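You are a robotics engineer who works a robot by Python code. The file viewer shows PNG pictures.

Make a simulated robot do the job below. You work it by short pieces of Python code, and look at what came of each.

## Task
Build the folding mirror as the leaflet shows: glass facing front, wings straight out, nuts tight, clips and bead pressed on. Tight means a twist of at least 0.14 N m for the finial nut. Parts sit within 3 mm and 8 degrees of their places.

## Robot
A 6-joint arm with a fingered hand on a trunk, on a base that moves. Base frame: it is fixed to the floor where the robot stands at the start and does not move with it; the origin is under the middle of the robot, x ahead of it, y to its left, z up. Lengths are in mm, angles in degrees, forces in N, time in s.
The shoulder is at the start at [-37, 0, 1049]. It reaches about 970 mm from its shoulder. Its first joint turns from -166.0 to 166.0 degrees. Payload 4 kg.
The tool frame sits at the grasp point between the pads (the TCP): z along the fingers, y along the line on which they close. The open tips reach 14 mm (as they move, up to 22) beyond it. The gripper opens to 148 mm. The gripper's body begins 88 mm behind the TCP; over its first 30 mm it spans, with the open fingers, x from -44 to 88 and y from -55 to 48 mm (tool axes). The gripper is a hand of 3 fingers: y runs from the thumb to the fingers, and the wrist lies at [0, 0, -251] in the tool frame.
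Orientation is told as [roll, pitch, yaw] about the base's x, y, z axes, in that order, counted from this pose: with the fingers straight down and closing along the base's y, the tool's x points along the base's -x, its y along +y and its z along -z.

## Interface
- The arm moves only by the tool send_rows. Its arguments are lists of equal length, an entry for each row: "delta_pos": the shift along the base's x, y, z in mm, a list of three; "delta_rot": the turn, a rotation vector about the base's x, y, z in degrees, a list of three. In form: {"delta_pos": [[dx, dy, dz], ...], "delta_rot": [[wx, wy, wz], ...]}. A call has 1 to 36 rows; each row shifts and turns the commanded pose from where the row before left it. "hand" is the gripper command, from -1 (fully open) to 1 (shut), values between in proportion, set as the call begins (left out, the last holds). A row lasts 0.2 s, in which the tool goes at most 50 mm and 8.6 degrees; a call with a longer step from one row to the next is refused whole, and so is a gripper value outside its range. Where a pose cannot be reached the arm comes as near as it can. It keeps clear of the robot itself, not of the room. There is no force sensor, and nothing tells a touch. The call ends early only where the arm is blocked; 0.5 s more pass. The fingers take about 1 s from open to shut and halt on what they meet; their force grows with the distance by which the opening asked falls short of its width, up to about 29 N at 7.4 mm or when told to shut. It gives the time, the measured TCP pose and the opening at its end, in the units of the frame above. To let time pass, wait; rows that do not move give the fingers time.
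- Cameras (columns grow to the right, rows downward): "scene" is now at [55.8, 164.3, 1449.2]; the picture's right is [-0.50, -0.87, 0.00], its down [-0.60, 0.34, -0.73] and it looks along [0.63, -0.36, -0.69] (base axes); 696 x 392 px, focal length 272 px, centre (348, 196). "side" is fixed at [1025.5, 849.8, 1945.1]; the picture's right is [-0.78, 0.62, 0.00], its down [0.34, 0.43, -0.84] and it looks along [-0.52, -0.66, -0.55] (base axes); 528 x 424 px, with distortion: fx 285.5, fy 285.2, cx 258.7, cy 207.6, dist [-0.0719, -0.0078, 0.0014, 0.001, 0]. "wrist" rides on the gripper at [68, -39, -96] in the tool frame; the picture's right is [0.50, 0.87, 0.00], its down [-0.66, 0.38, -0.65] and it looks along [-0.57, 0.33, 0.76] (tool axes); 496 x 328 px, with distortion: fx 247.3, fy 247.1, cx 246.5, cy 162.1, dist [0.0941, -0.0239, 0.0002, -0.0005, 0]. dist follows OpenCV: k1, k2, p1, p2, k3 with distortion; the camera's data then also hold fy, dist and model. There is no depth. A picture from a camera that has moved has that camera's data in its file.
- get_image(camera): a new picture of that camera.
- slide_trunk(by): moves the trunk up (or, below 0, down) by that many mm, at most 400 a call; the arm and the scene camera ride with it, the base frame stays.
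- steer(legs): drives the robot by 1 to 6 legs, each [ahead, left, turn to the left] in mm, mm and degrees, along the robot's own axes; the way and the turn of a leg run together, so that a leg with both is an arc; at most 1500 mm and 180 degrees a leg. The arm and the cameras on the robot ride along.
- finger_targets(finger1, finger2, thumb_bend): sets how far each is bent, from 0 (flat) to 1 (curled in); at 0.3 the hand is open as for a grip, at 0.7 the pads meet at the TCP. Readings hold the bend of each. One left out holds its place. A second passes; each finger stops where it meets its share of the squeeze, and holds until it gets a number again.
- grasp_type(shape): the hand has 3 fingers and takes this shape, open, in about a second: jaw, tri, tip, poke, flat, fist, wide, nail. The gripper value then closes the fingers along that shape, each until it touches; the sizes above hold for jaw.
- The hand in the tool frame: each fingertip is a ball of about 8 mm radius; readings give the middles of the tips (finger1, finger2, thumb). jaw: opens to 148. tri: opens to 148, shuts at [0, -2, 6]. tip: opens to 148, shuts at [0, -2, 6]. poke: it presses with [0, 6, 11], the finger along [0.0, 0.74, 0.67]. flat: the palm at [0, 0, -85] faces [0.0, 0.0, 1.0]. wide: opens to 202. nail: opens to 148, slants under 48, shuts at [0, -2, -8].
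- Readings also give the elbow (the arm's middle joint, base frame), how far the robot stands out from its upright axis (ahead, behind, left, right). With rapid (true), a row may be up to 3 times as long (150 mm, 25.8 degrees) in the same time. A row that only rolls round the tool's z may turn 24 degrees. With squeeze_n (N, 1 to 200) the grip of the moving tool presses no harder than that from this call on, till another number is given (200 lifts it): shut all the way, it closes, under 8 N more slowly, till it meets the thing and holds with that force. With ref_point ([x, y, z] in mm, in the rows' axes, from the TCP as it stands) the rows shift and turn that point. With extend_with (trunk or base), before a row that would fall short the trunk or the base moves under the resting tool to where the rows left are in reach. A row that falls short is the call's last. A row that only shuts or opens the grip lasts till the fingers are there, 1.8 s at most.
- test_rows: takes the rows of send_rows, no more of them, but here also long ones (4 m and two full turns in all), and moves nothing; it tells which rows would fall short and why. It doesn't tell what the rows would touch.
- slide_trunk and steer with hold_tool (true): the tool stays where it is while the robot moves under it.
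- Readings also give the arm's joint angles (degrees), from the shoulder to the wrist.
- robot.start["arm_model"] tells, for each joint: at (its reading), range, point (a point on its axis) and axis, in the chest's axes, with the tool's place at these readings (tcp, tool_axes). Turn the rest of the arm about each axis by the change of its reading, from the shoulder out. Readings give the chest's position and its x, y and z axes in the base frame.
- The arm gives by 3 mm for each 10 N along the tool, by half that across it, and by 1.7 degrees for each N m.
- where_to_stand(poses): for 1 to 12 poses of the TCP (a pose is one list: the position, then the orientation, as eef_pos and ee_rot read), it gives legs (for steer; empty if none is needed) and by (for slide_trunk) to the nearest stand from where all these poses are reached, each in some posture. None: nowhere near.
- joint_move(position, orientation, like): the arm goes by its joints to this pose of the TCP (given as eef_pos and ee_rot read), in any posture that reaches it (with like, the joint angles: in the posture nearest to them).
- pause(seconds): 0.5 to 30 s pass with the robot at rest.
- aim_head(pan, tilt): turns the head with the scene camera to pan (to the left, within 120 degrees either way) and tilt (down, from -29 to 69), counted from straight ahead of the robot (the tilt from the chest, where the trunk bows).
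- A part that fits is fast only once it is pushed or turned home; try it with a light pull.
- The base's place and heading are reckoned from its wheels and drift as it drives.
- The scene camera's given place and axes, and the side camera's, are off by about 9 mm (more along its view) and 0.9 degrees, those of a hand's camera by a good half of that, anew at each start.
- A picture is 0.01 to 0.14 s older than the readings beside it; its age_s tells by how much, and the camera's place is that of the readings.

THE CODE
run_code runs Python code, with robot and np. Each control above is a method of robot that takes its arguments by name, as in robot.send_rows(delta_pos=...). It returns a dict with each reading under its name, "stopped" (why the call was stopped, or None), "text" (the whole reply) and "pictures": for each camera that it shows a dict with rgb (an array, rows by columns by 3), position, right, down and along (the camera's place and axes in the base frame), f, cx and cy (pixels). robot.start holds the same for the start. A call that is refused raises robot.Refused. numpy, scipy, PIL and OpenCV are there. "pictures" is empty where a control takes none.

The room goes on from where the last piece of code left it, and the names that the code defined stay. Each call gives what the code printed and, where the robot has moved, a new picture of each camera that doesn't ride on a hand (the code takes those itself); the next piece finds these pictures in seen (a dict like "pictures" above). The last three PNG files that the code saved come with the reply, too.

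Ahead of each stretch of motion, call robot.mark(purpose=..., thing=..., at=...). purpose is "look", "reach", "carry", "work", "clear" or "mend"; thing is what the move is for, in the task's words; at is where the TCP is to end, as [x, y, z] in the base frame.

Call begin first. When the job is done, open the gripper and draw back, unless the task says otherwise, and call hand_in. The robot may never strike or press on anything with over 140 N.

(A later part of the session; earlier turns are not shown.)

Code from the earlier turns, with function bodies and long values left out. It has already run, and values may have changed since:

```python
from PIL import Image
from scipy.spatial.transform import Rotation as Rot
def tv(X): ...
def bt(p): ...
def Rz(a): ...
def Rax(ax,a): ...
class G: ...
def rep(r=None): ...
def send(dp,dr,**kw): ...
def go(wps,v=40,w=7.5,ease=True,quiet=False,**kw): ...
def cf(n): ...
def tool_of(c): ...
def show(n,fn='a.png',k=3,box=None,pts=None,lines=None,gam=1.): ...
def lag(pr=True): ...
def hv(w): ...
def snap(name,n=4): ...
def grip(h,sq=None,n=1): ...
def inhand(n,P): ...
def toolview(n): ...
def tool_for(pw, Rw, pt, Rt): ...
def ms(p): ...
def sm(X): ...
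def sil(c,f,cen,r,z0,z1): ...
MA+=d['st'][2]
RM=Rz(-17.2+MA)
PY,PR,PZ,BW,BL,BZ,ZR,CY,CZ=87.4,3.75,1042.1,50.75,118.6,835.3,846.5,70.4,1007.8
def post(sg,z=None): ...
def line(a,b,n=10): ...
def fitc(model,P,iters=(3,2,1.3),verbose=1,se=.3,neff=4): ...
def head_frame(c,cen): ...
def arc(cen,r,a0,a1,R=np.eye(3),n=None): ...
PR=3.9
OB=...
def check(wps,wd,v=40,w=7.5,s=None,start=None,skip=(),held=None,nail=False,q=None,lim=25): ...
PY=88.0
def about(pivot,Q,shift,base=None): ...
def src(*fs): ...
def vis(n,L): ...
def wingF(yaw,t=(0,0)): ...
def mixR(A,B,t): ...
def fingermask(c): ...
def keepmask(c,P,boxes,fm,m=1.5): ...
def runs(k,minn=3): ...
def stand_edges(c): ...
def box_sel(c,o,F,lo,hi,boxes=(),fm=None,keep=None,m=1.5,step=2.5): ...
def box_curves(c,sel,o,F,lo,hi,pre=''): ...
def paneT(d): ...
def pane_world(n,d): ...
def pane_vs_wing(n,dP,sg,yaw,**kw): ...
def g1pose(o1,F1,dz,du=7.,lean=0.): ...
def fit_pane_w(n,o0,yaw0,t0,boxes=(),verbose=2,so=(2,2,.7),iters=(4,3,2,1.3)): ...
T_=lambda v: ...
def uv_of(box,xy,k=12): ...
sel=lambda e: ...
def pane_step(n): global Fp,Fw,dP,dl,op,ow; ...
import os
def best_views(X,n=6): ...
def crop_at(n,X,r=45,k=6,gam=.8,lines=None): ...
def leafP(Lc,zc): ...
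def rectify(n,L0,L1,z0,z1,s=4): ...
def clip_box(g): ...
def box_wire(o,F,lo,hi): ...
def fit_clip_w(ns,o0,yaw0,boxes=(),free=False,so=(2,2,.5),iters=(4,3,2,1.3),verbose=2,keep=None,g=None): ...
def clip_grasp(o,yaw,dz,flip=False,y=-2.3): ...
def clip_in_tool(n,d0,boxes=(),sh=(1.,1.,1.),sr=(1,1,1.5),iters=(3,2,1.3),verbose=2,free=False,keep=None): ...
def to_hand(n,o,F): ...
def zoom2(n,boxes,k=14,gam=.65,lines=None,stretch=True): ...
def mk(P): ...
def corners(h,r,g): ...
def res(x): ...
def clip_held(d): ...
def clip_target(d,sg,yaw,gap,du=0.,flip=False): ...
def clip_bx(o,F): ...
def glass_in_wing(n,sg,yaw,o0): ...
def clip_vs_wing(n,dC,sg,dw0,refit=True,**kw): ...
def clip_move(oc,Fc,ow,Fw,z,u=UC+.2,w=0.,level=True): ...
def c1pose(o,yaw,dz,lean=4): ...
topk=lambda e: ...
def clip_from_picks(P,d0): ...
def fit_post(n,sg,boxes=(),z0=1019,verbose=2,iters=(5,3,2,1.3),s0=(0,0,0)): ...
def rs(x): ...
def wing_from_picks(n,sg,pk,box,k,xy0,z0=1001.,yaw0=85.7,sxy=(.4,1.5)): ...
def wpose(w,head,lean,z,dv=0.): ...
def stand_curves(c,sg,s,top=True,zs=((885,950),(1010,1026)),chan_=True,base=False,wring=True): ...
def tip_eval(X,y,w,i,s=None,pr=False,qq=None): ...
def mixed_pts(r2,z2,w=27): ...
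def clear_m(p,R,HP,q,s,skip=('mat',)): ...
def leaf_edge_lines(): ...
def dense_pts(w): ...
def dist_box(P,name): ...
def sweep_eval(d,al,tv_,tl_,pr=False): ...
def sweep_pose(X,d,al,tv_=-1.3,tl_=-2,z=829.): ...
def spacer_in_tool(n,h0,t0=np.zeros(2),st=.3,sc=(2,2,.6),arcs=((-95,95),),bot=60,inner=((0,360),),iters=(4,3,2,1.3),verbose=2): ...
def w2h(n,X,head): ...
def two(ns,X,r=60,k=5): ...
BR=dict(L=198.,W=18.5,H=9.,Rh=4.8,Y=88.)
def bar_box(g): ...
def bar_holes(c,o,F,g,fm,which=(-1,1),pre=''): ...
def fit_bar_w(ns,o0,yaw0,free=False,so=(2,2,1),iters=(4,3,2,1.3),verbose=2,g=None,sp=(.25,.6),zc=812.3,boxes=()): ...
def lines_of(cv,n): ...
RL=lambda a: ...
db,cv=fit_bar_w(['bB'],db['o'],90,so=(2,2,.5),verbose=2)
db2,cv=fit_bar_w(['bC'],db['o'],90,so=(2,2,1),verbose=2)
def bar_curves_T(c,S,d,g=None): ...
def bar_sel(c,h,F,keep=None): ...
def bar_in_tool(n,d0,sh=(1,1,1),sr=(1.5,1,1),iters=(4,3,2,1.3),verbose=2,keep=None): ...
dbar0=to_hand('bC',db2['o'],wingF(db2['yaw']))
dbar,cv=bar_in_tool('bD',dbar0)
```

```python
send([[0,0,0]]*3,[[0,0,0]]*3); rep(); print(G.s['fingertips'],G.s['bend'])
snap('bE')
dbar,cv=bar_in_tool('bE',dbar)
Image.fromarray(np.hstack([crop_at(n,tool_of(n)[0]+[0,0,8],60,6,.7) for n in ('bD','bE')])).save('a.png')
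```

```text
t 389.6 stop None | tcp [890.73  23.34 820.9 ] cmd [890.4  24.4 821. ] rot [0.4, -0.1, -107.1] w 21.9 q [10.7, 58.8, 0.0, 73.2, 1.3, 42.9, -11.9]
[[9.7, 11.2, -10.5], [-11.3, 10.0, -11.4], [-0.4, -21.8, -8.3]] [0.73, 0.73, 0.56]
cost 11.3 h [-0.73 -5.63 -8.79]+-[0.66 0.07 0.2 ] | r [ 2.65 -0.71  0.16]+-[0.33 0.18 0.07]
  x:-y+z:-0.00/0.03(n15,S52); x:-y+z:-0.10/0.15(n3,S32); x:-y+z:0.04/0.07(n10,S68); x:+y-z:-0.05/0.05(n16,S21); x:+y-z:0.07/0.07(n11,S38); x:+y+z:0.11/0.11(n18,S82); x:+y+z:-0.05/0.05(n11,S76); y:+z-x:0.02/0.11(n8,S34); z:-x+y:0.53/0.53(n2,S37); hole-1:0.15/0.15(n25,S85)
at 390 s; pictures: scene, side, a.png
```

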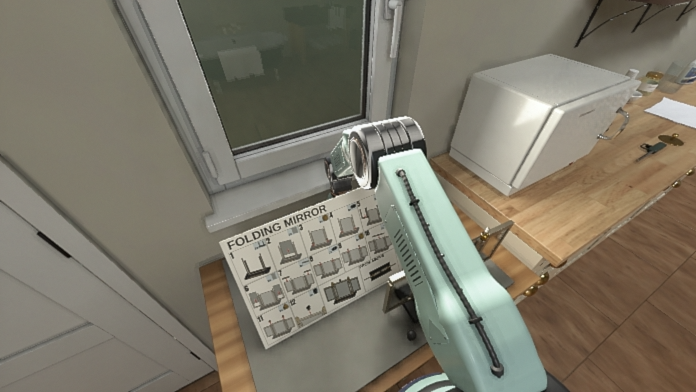

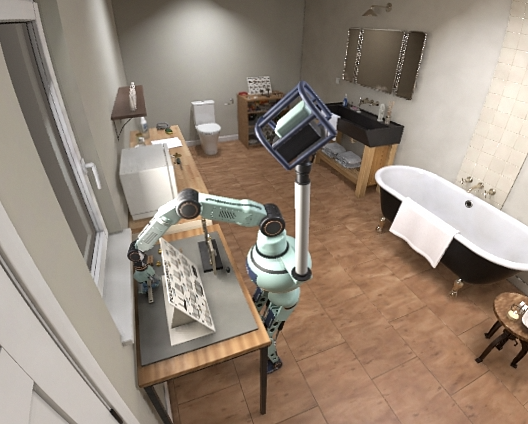

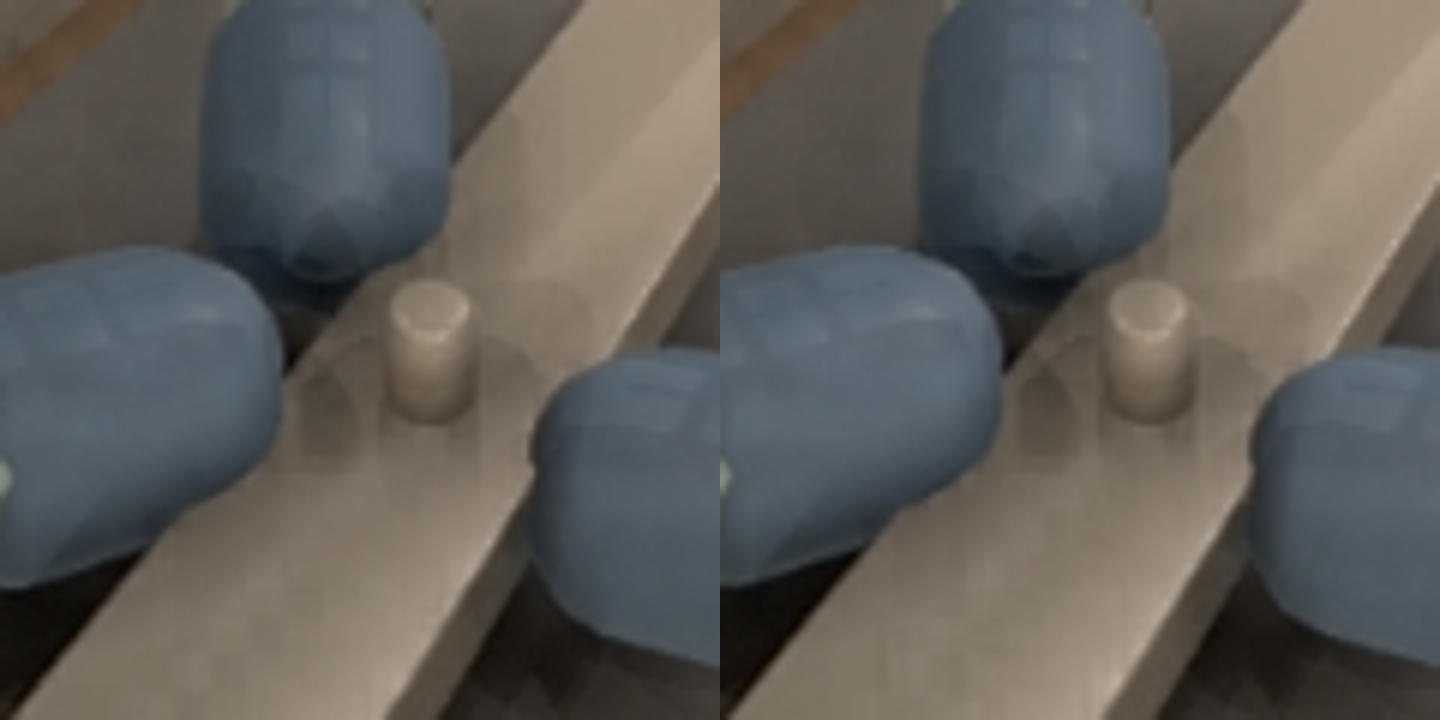

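```python
OB.pop('bar',None)
FBAR=wingF(MA+90)
def bar_pose(d,gap,off=(0,0),dyaw=0):  # gap: bar's underside over the post tops
    return tool_for(ms((off[0],off[1]-.8,PZ-.6+gap+10)),wingF(MA+90+dyaw),d['h'],paneT(d))
pv,Rv=bar_pose(dbar,22,(16,30)); print(tv(pv))
held=np.array([np.r_[dbar['h']+paneT(dbar)@[x,y,-5],6] for x in np.linspace(-94,94,12) for y in(-5,5)])
Rn=G.R.copy()
W=[(bt((881,24.4,831)),None,9),(bt((875,24,852)),None,16),(bt((875,24,900)),None,26),(bt((882,24,945)),None,30),(bt((887,24,990)),None,32),(bt((887,22,1050)),None,32),(bt((862,10,1112)),None,32),(bt((770,-15,1122)),mixR(Rn,Rv,.4),34),(bt((610,-62,1088)),Rv,34),(pv,Rv,18)]
check(W,22,nail=True,held=held,skip=('mat',),lim=30)
go(W,v=35)
snap('bF'); lag(); print(G.s['fingertips'])
dbar,cv=bar_in_tool('bF',dbar)
show('bF','a.png',k=3,gam=.8,box=(80,20,440,328),lines=cv+[arc(post(s_),3.3,0,360) for s_ in(1,-1)])
```

```text
[ 568.47  -74.47 1064.98]
   sill:7.9 body-124@[890.0, 24.0, 821.0]; gus2:20.1 finger@[879.0, 24.0, 837.0]; post1:21.3 held@[568.0, -74.0, 1065.0]; wall:24.8 body-100@[890.0, 24.0, 821.0]; leaffoot:26.8 finger@[890.0, 24.0, 821.0]; post-1:27.4 held@[568.0, -74.0, 1065.0]; leaf:28.1 forearm@[890.0, 24.0, 821.0]
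   q end [ 40.   2.   0. 129.   7.  44. -41.]
t 394.9 stop None | tcp [ 567.12  -73.9  1064.3 ] cmd [ 568.47  -74.47 1064.98] rot [2.8, 0.7, -111.0] w 21.8 q [39.8, 2.5, 0.0, 128.8, 7.5, 43.6, -41.3]
true [ 567.15  -74.16 1064.84] lag [-1.31  0.31 -0.15] rot lag [-0.02 -0.1   0.3 ]
[[9.7, 11.2, -10.5], [-10.8, 9.3, -11.8], [-0.4, -21.8, -8.3]]
cost 22.8 h [-1.75 -5.28 -8.26]+-[0.7  0.07 0.22] | r [ 4.16 -1.48  0.39]+-[0.36 0.19 0.07]
  x:-y+z:0.18/0.29(n15,S43); x:-y+z:0.01/0.03(n10,S125); x:+y-z:-0.15/0.15(n16,S101); x:+y-z:0.06/0.06(n11,S76); x:+y+z:0.13/0.23(n17,S48); x:+y+z:-0.17/0.18(n10,S80); y:+z-x:0.03/0.11(n8,S26); z:-x+y:0.03/0.10(n4,S114); hole-1:0.04/0.35(n25,S78)
at 395 s; pictures: scene, side, a.png
```

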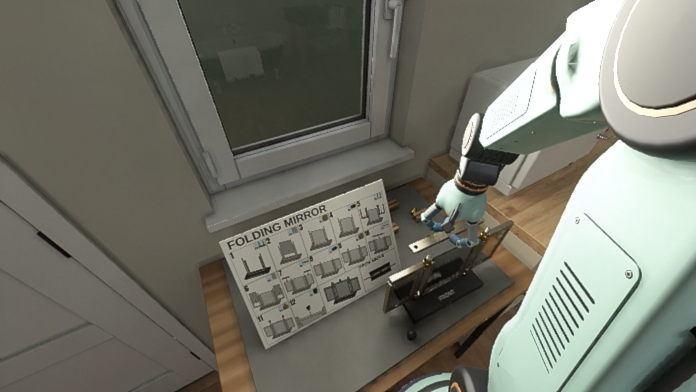

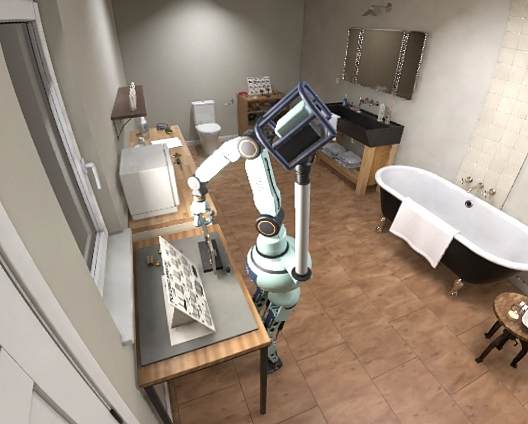

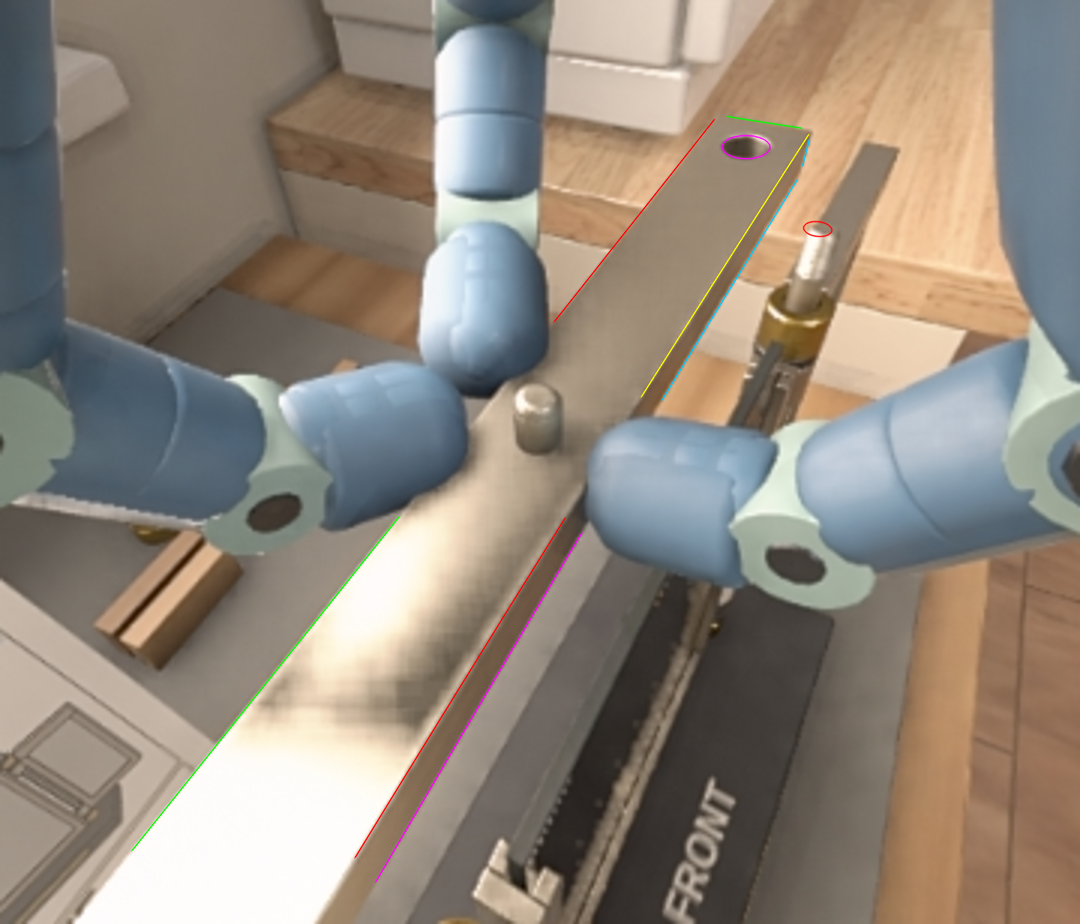

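```python
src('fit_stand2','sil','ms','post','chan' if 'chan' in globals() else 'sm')
def peg_curves(c,o,F,r=3.5,h=8.5):
    v=(o-c['position'])@F; a=np.degrees(np.arctan2(v[1],v[0])); Fz=F@Rz(a)
    cv=[(c,arc(o,r,110,250,Fz,n=11),'pegbase')]
    for s_ in(1,-1): cv.append((c,line(o+Fz[:,1]*r*s_+F[:,2]*1,o+Fz[:,1]*r*s_+F[:,2]*(h-2),5),'pegsil'))
    return cv
def bar_curves_T(c,S,d,g=None):
    g=g or BR; F=paneT(d); sel,hs=S
    cv=box_curves(c,sel,d['h'],F,*bar_box(g)); HH=dict(bar_holes(c,d['h'],F,g,None))
    return cv+[(c,HH[e][r],'hole%d'%e) for e,r in hs]+peg_curves(c,d['h'],F)
for n in ('bC','bD','bE','bF'):
    dbar,cv=bar_in_tool(n,dict(h=np.array([0,-5.5,-8.8]),r=np.array([2.5,-1 if n=='bF' else 0,0.])),verbose=2 if n=='bF' else 1)
CH=[ms(np.array([[-5.9,s_*y,CZ] for y in (63,74.5)]+[[5.9,s_*y,CZ] for y in (74.5,63)])) for s_ in(1,-1)]
L_=cv+[arc(post(s_),3.3,0,360) for s_ in(1,-1)]+[arc(post(s_,1017.7),8.85,0,360) for s_ in(1,-1)]+CH
Image.fromarray(np.hstack([crop_at('bF',post(-1,1030),45,8,.8,lines=vis('bF',L_)),crop_at('bF',ms((0,55,1008)),45,8,.8,lines=vis('bF',L_))])).save('a.png')
Image.fromarray(np.hstack([crop_at('bF',post(-1,1030),45,8,.8),crop_at('bF',ms((0,55,1008)),45,8,.8)])).save('b.png')
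Image.fromarray(crop_at('bF',pane_world('bF',dbar)[0],25,14,.8,lines=cv)).save('c.png')
```

```text
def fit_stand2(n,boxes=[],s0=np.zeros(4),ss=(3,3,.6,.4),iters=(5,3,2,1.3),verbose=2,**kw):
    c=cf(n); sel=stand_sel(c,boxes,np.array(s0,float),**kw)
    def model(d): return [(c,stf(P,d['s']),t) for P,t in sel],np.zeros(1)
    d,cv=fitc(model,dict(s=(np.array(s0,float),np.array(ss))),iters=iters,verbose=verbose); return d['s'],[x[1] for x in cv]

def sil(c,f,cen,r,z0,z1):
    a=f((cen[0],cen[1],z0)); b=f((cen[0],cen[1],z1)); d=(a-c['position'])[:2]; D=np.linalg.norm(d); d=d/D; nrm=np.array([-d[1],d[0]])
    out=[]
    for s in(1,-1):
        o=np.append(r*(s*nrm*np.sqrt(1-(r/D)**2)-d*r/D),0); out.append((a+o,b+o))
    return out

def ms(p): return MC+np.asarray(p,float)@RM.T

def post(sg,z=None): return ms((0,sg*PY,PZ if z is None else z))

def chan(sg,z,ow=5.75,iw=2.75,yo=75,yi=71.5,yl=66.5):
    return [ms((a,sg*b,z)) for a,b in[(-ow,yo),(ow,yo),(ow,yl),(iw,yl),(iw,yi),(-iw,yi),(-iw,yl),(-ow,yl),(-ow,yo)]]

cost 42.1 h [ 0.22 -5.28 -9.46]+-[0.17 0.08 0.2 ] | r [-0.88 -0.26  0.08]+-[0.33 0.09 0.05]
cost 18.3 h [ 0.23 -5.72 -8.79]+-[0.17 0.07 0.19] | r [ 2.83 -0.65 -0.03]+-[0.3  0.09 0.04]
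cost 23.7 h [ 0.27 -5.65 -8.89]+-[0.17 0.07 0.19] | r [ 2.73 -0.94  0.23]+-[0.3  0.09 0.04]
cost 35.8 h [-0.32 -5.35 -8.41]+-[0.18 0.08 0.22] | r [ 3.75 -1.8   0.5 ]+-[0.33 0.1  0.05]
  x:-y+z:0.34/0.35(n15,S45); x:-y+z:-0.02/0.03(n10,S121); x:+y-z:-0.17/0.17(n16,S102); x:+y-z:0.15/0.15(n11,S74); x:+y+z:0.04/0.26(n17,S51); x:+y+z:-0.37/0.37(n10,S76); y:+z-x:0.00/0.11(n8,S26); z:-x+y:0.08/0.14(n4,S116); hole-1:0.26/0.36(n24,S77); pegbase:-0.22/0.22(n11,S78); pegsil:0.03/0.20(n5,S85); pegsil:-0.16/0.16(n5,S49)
at 395 s; pictures: a.png, b.png, c.png
```

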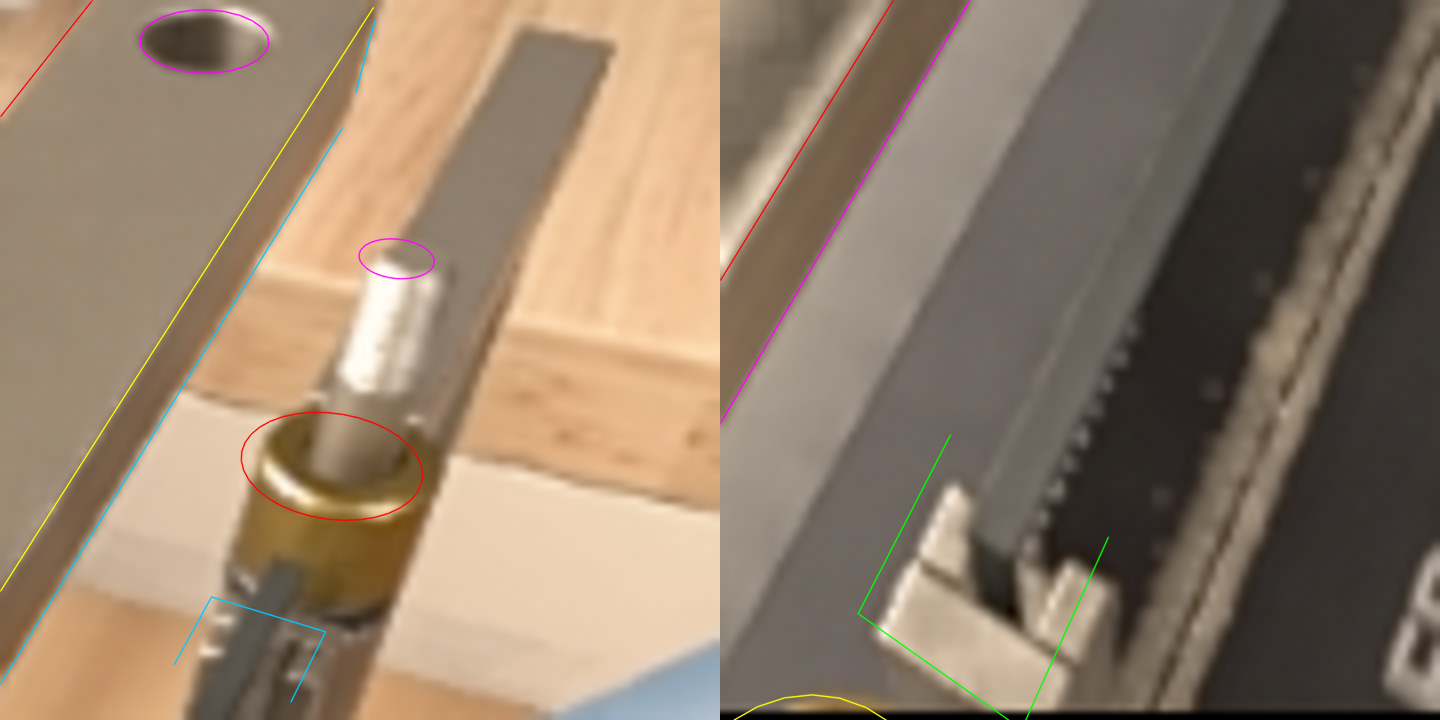

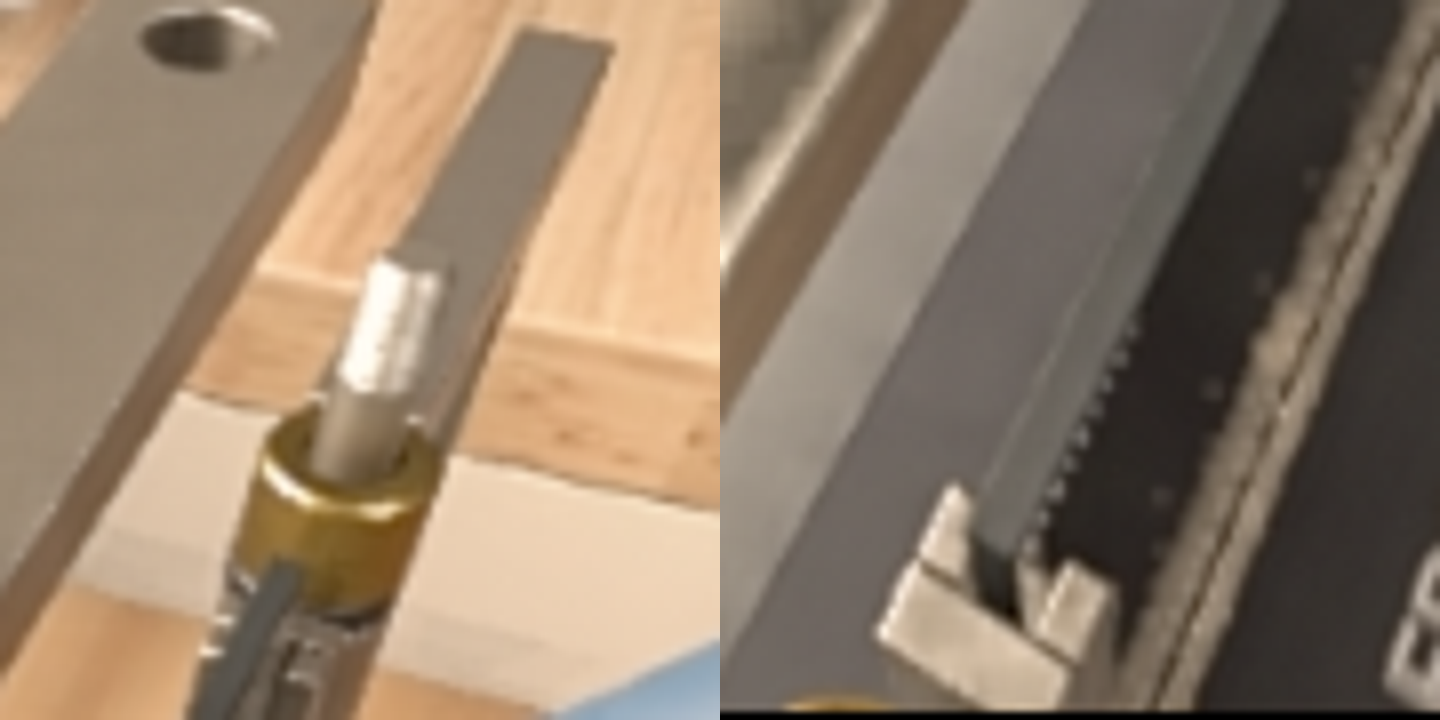

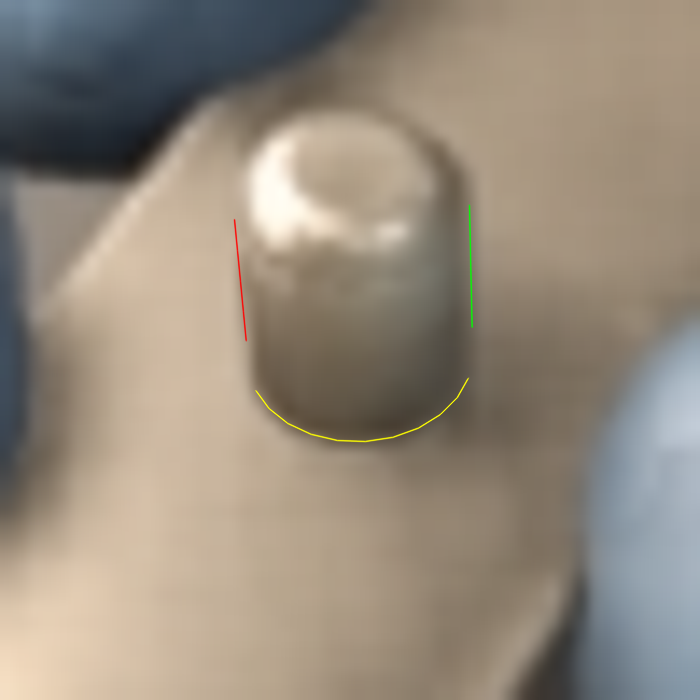

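```python
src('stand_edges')
def st6(P,s): return ms((np.asarray(P,float)-[0,0,1020])@Rot.from_rotvec(np.radians(s[3:6])).as_matrix().T+[0,0,1020]+s[:3])
def stand_top_edges(c):
    cam=sm(c['position']); E=[]
    fake=dict(position=cam); f=lambda P: np.asarray(P,float)
    for sg in(1,-1):
        for z_ in((1019,1027),(1029,1040)):
            for a,b in sil(fake,f,(0,sg*PY),PR,*z_): E.append((line(a,b,6),'psil%d'%sg))
        Hf=head_frame(fake,np.array([0,sg*PY,PZ])); E.append((arc((0,sg*PY,PZ),3.3,-80,80,Hf,n=7),'ptop%d'%sg))
    ow=5.8
    for a,b,t in[((-ow,67.3),(-ow,74.2),'chf'),((ow,67.3),(ow,74.2),'chb'),((-5,75),(5,75),'cho'),((-5.2,66.5),(-3.2,66.5),'chl'),((3.2,66.5),(5.2,66.5),'chl')]:
        E.append((line((*a,CZ),(*b,CZ),7 if t!='chl' else 3),t))
    return E
def fit_bar_stand(n,d0,s0,extra=(),use=None,iters=(3,2,1.3),ss=(2,1.5,.6,.15,.15,.3),verbose=2,sh=(.6,.6,.6),sr=(1,1,1),keep=None):
    c=cf(n); ct=toolview(n); fm=fingermask(c); S=bar_sel(ct,d0['h'],paneT(d0),keep); o,F=pane_world(n,d0)
    bx=[(o-F[:,2]*5,F,np.array([99,10,5.]))]; sel=[]
    for P,t in stand_top_edges(c)+list(extra):
        if use and not use(t): continue
        k=keepmask(c,st6(P,s0),bx,fm,.8); sel+=[(P[r],t) for r in runs(k)]
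    def model(d): return bar_curves_T(ct,S,d)+[(c,st6(P,d['s']),t) for P,t in sel],np.zeros(1)
    d,cv=fitc(model,dict(h=(d0['h'],np.array(sh,float)),r=(d0['r'],np.array(sr,float)),s=(np.array(s0,float),np.array(ss))),iters=iters,verbose=verbose)
    o,F=pane_world(n,d); out={}
    for e in(1,-1):
        out[e]=(o+F[:,0]*e*88-F[:,2]*10-st6([0,e*PY,PZ],d['s']))@RM
    print('hole bottom - post top: L',out[1],'R',out[-1],'roll',np.degrees((F[:,2]@RM)[0]).round(2))
    return d,out,[inhand(n,x[1]) if x[0] is ct else x[1] for x in cv]
ex=[(P,t) for P,t,own in stand_edges(cf('bF')) if t.startswith('b')]; print([t for P,t in ex])
d,out,cv=fit_bar_stand('bF',dbar,np.array([-1.3,0,-.5,0,0,0]),extra=ex)
show('bF','a.png',k=4,gam=.8,box=(180,40,420,328),lines=cv)
```

```text
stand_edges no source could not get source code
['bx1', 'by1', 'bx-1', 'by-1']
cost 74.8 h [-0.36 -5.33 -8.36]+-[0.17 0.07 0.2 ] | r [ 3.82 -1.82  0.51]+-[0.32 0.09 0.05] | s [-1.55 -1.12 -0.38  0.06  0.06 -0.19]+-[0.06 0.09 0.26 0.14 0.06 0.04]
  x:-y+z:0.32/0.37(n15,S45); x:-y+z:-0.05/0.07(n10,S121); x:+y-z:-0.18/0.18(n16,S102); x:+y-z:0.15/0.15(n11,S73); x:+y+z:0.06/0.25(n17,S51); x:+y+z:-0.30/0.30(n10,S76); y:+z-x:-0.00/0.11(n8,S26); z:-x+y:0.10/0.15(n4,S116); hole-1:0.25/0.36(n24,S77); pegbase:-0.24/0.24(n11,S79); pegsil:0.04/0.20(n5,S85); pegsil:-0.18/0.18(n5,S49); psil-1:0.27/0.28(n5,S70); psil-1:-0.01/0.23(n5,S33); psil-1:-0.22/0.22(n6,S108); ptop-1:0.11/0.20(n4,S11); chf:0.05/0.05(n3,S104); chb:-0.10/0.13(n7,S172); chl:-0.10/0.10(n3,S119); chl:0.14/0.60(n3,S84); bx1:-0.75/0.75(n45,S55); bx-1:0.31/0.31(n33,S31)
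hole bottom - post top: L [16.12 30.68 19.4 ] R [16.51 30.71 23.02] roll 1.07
at 395 s; pictures: a.png
```

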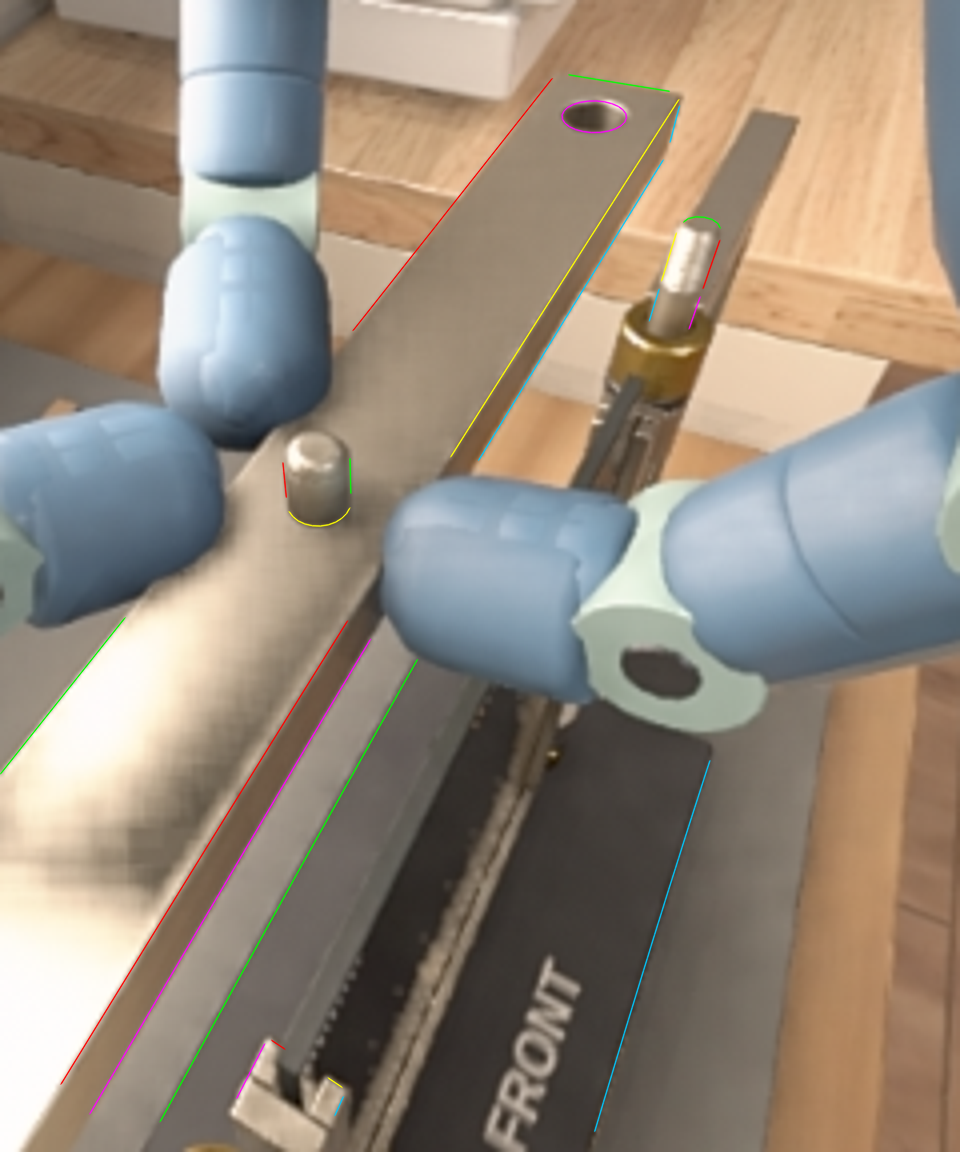

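```python
sF=d['s'].copy(); dF=d; outF=out
c=cf('bF')
def calib_line(c,s,a,b,dirv,n=20,iters=(3,2,1.3),pol=None):
    a=np.array(a,float);b=np.array(b,float);dirv=np.array(dirv,float)
    def model(d): return [(c,st6(line(a+dirv*d['e'][0],b+dirv*d['e'][1],n),s),'l',pol)],np.zeros(1)
    d,cv=fitc(model,dict(e=(np.zeros(2),2.)),iters=iters,verbose=2,neff=20); return a+dirv*d['e'][0],b+dirv*d['e'][1]
ga,gb=calib_line(c,sF,(-2.5,-2,1018),(-2.5,40,1018),(1,0,0)); print(ga,gb)
E0={t:P for P,t in ex}; print(E0['bx-1'][[0,-1]],E0['bx1'][[0,-1]])
def ext(a,b,y0,y1,n): return line(a+(b-a)*(y0-a[1])/(b[1]-a[1]),a+(b-a)*(y1-a[1])/(b[1]-a[1]),n)
xf,zf=E0['bx-1'][0,[0,2]]; xb=E0['bx1'][0,0]
fa,fb=calib_line(c,sF,(xf,-110,zf),(xf,40,zf),(1,0,0)); ba,bb=calib_line(c,sF,(xb,-70,zf),(xb,70,zf),(1,0,0)); print(fa,fb,ba,bb)
EX=[(ext(ga,gb,-66,60,44),'glass'),(ext(fa,fb,-112,110,44),'bfront')]
show('bF','a.png',k=4,gam=.8,box=(180,40,420,328),lines=vis('bF',[st6(P,sF) for P,t in EX]))
```

```text
cost 1.8 e [1.77 1.35]+-[0.13 0.08]
  l:-0.01/0.04(n15,S43)
[  -0.73   -2.   1018.  ] [  -1.15   40.   1018.  ]
[[ -50.75 -112.    835.3 ]
 [ -50.75  112.    835.3 ]] [[  50.75 -112.    835.3 ]
 [  50.75  112.    835.3 ]]
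cost 4.0 e [-0.42 -0.39]+-[0.17 0.22]
  l:-0.03/0.12(n16,S31)
cost 1.4 e [1.11 0.7 ]+-[0.18 0.17]
  l:0.01/0.06(n19,S53)
[ -51.17 -110.    835.3 ] [-51.14  40.   835.3 ] [ 51.86 -70.   835.3 ] [ 51.45  70.   835.3 ]
at 395 s; pictures: a.png
```

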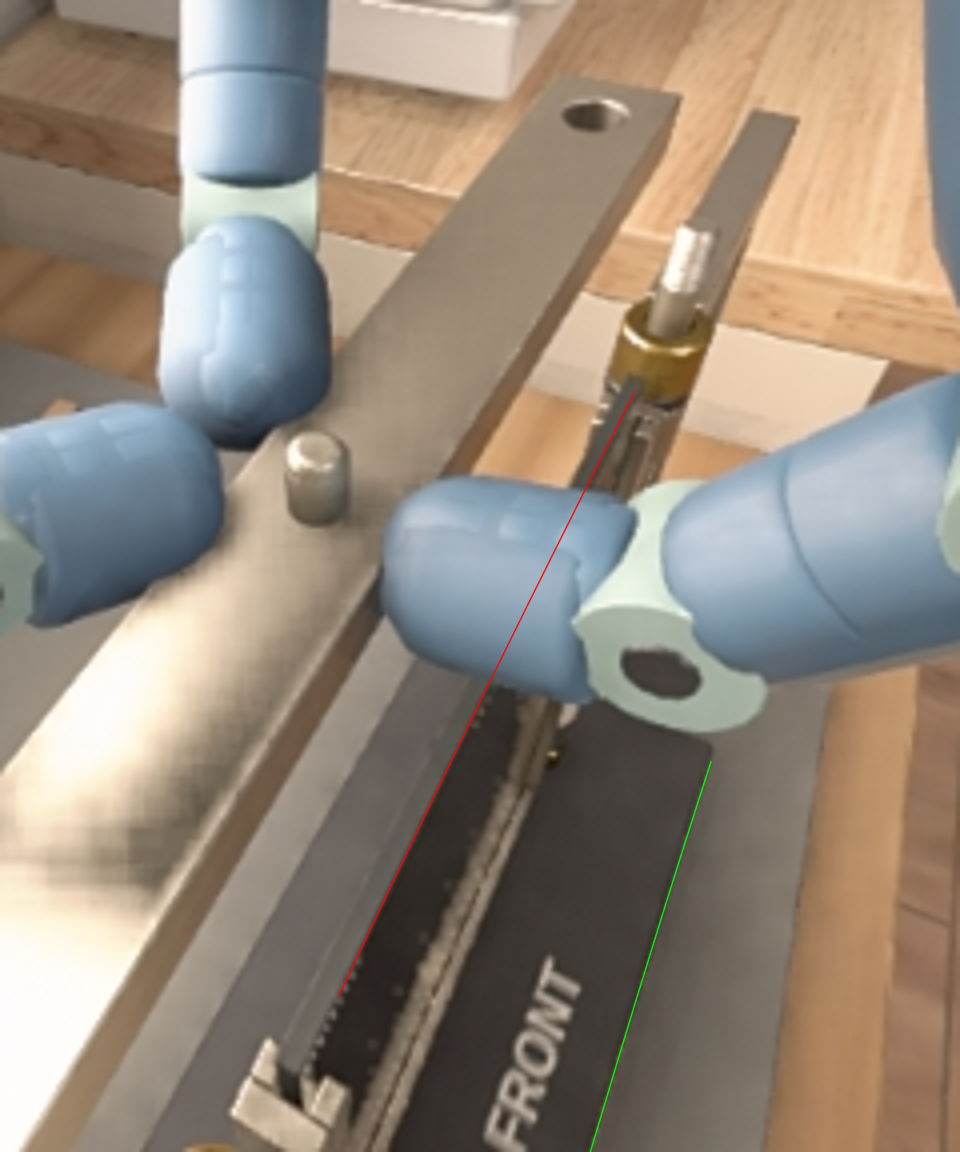

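```python
EX=[(ext(ga,gb,-4,58,26),'glass'),(ext(fa,fb,-112,110,44),'bfront')]
o,F=pane_world('bF',dF); piv=o-F[:,2]*10
Q=Rax(RM[:,0],1.45)@Rax(RM[:,1],-.8)
m=(outF[1]+outF[-1])/2
p1,R1=about(piv,Q,RM@np.array([-m[0],-m[1],-m[2]+4.]))
go([(p1+RM@[2,4,7],R1),(p1,R1,5)],v=14)
snap('bG'); lag(); print(G.s['fingertips'])
d,out,cv=fit_bar_stand('bG',dF,sF,extra=EX,use=lambda t:not t.startswith('ptop'),ss=(1.5,1.2,.5,.12,.12,.3),iters=(4,3,2,1.3))
show('bG','a.png',k=4,gam=.8,box=(170,40,410,328),lines=cv)
```

```text
t 396.5 stop None | tcp [ 550.54 -104.89 1047.3 ] cmd [ 549.86 -103.91 1047.88] rot [3.3, 1.9, -111.4] w 22.1 q [46.2, 5.6, 0.0, 128.7, 10.5, 41.8, -49.8]
true [ 550.86 -104.3  1047.36] lag [ 1.   -0.4  -0.52] rot lag [-0.24  0.17 -0.02]
[[9.7, 11.2, -10.5], [-10.8, 9.3, -11.8], [-0.4, -21.8, -8.3]]
cost 57.3 h [-0.36 -5.35 -8.38]+-[0.17 0.07 0.21] | r [ 3.85 -1.58  0.49]+-[0.34 0.1  0.05] | s [-0.18 -0.42 -0.43  0.06  0.1   0.07]+-[0.14 1.01 0.47 0.12 0.07 0.11]
  x:-y+z:0.12/0.12(n15,S56); x:-y+z:-0.06/0.09(n10,S128); x:+y-z:-0.20/0.37(n16,S24); x:+y-z:0.18/0.20(n5,S27); x:+y+z:-0.26/0.31(n18,S37); x:+y+z:-0.23/0.23(n10,S77); y:+z-x:-0.00/0.04(n7,S64); z:-x+y:-0.04/0.24(n4,S8); hole-1:0.27/0.41(n25,S69); pegbase:-0.16/0.16(n11,S70); pegsil:-0.02/0.21(n4,S49); pegsil:-0.22/0.22(n5,S32); psil-1:0.43/0.51(n4,S37); glass:0.03/0.22(n9,S38); bfront:0.07/0.15(n21,S30)
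hole bottom - post top: L [ 1.59 -1.17  4.16] R [ 0.25 -1.16  3.3 ] roll 0.55
at 397 s; pictures: scene, side, a.png
```

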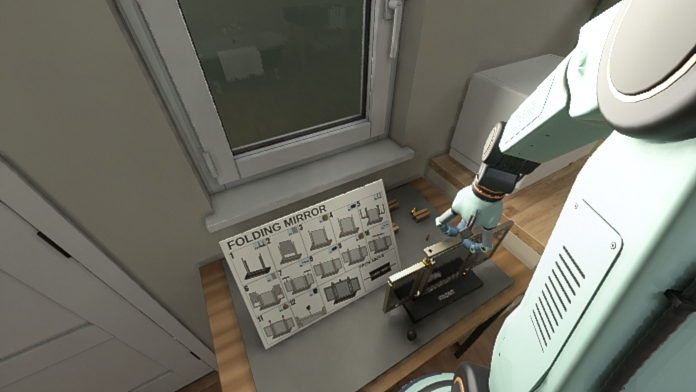

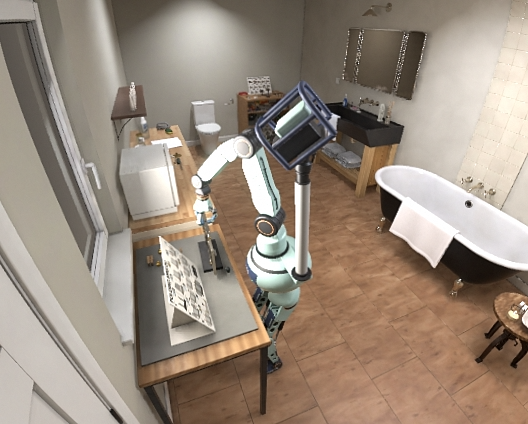

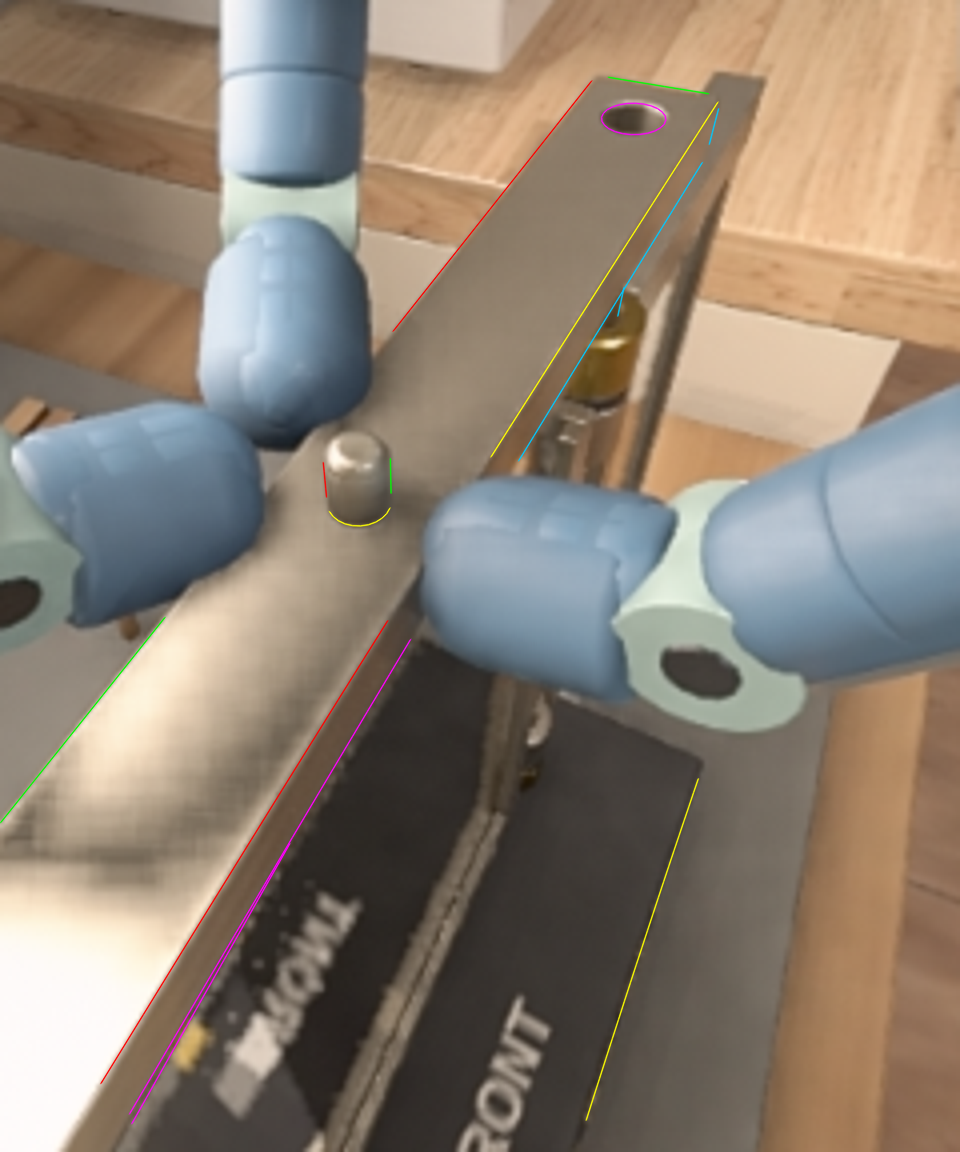

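```python
Image.fromarray(np.hstack([crop_at(n,post(-1,1020)+RM@[0,-25,0],50,7,.8) for n in('bF','bG')])).save('a.png')
show('bF','t1.png',k=6,gam=.55,box=(230,190,370,328)); show('bG','t2.png',k=6,gam=.55,box=(200,190,340,328))
Image.fromarray(np.hstack([np.array(Image.open(f)) for f in('t1.png','t2.png')])).save('b.png'); os.remove('t1.png'); os.remove('t2.png')
for k in ('BZ','BW','BL','ZR','CY','PC','PB'): print(k,globals()[k])
```

```text
BZ 835.3
BW 50.75
BL 118.6
ZR 846.5
CY 70.9
PC [array([309.39,  71.39]), array([282.04,  53.75]), array([304.04,  57.32]), array([279.96,  41.18]), array([207.25, 208.75]), array([187.46, 201.18]), array([194.61, 179.96])]
PB [array([312.96,  69.46]), array([285.61,  52.61]), array([305.46,  55.32]), array([281.18,  39.75]), array([209.89, 207.32]), array([190.32, 199.61]), array([195.11, 179.25])]
at 397 s; pictures: a.png, b.png
```

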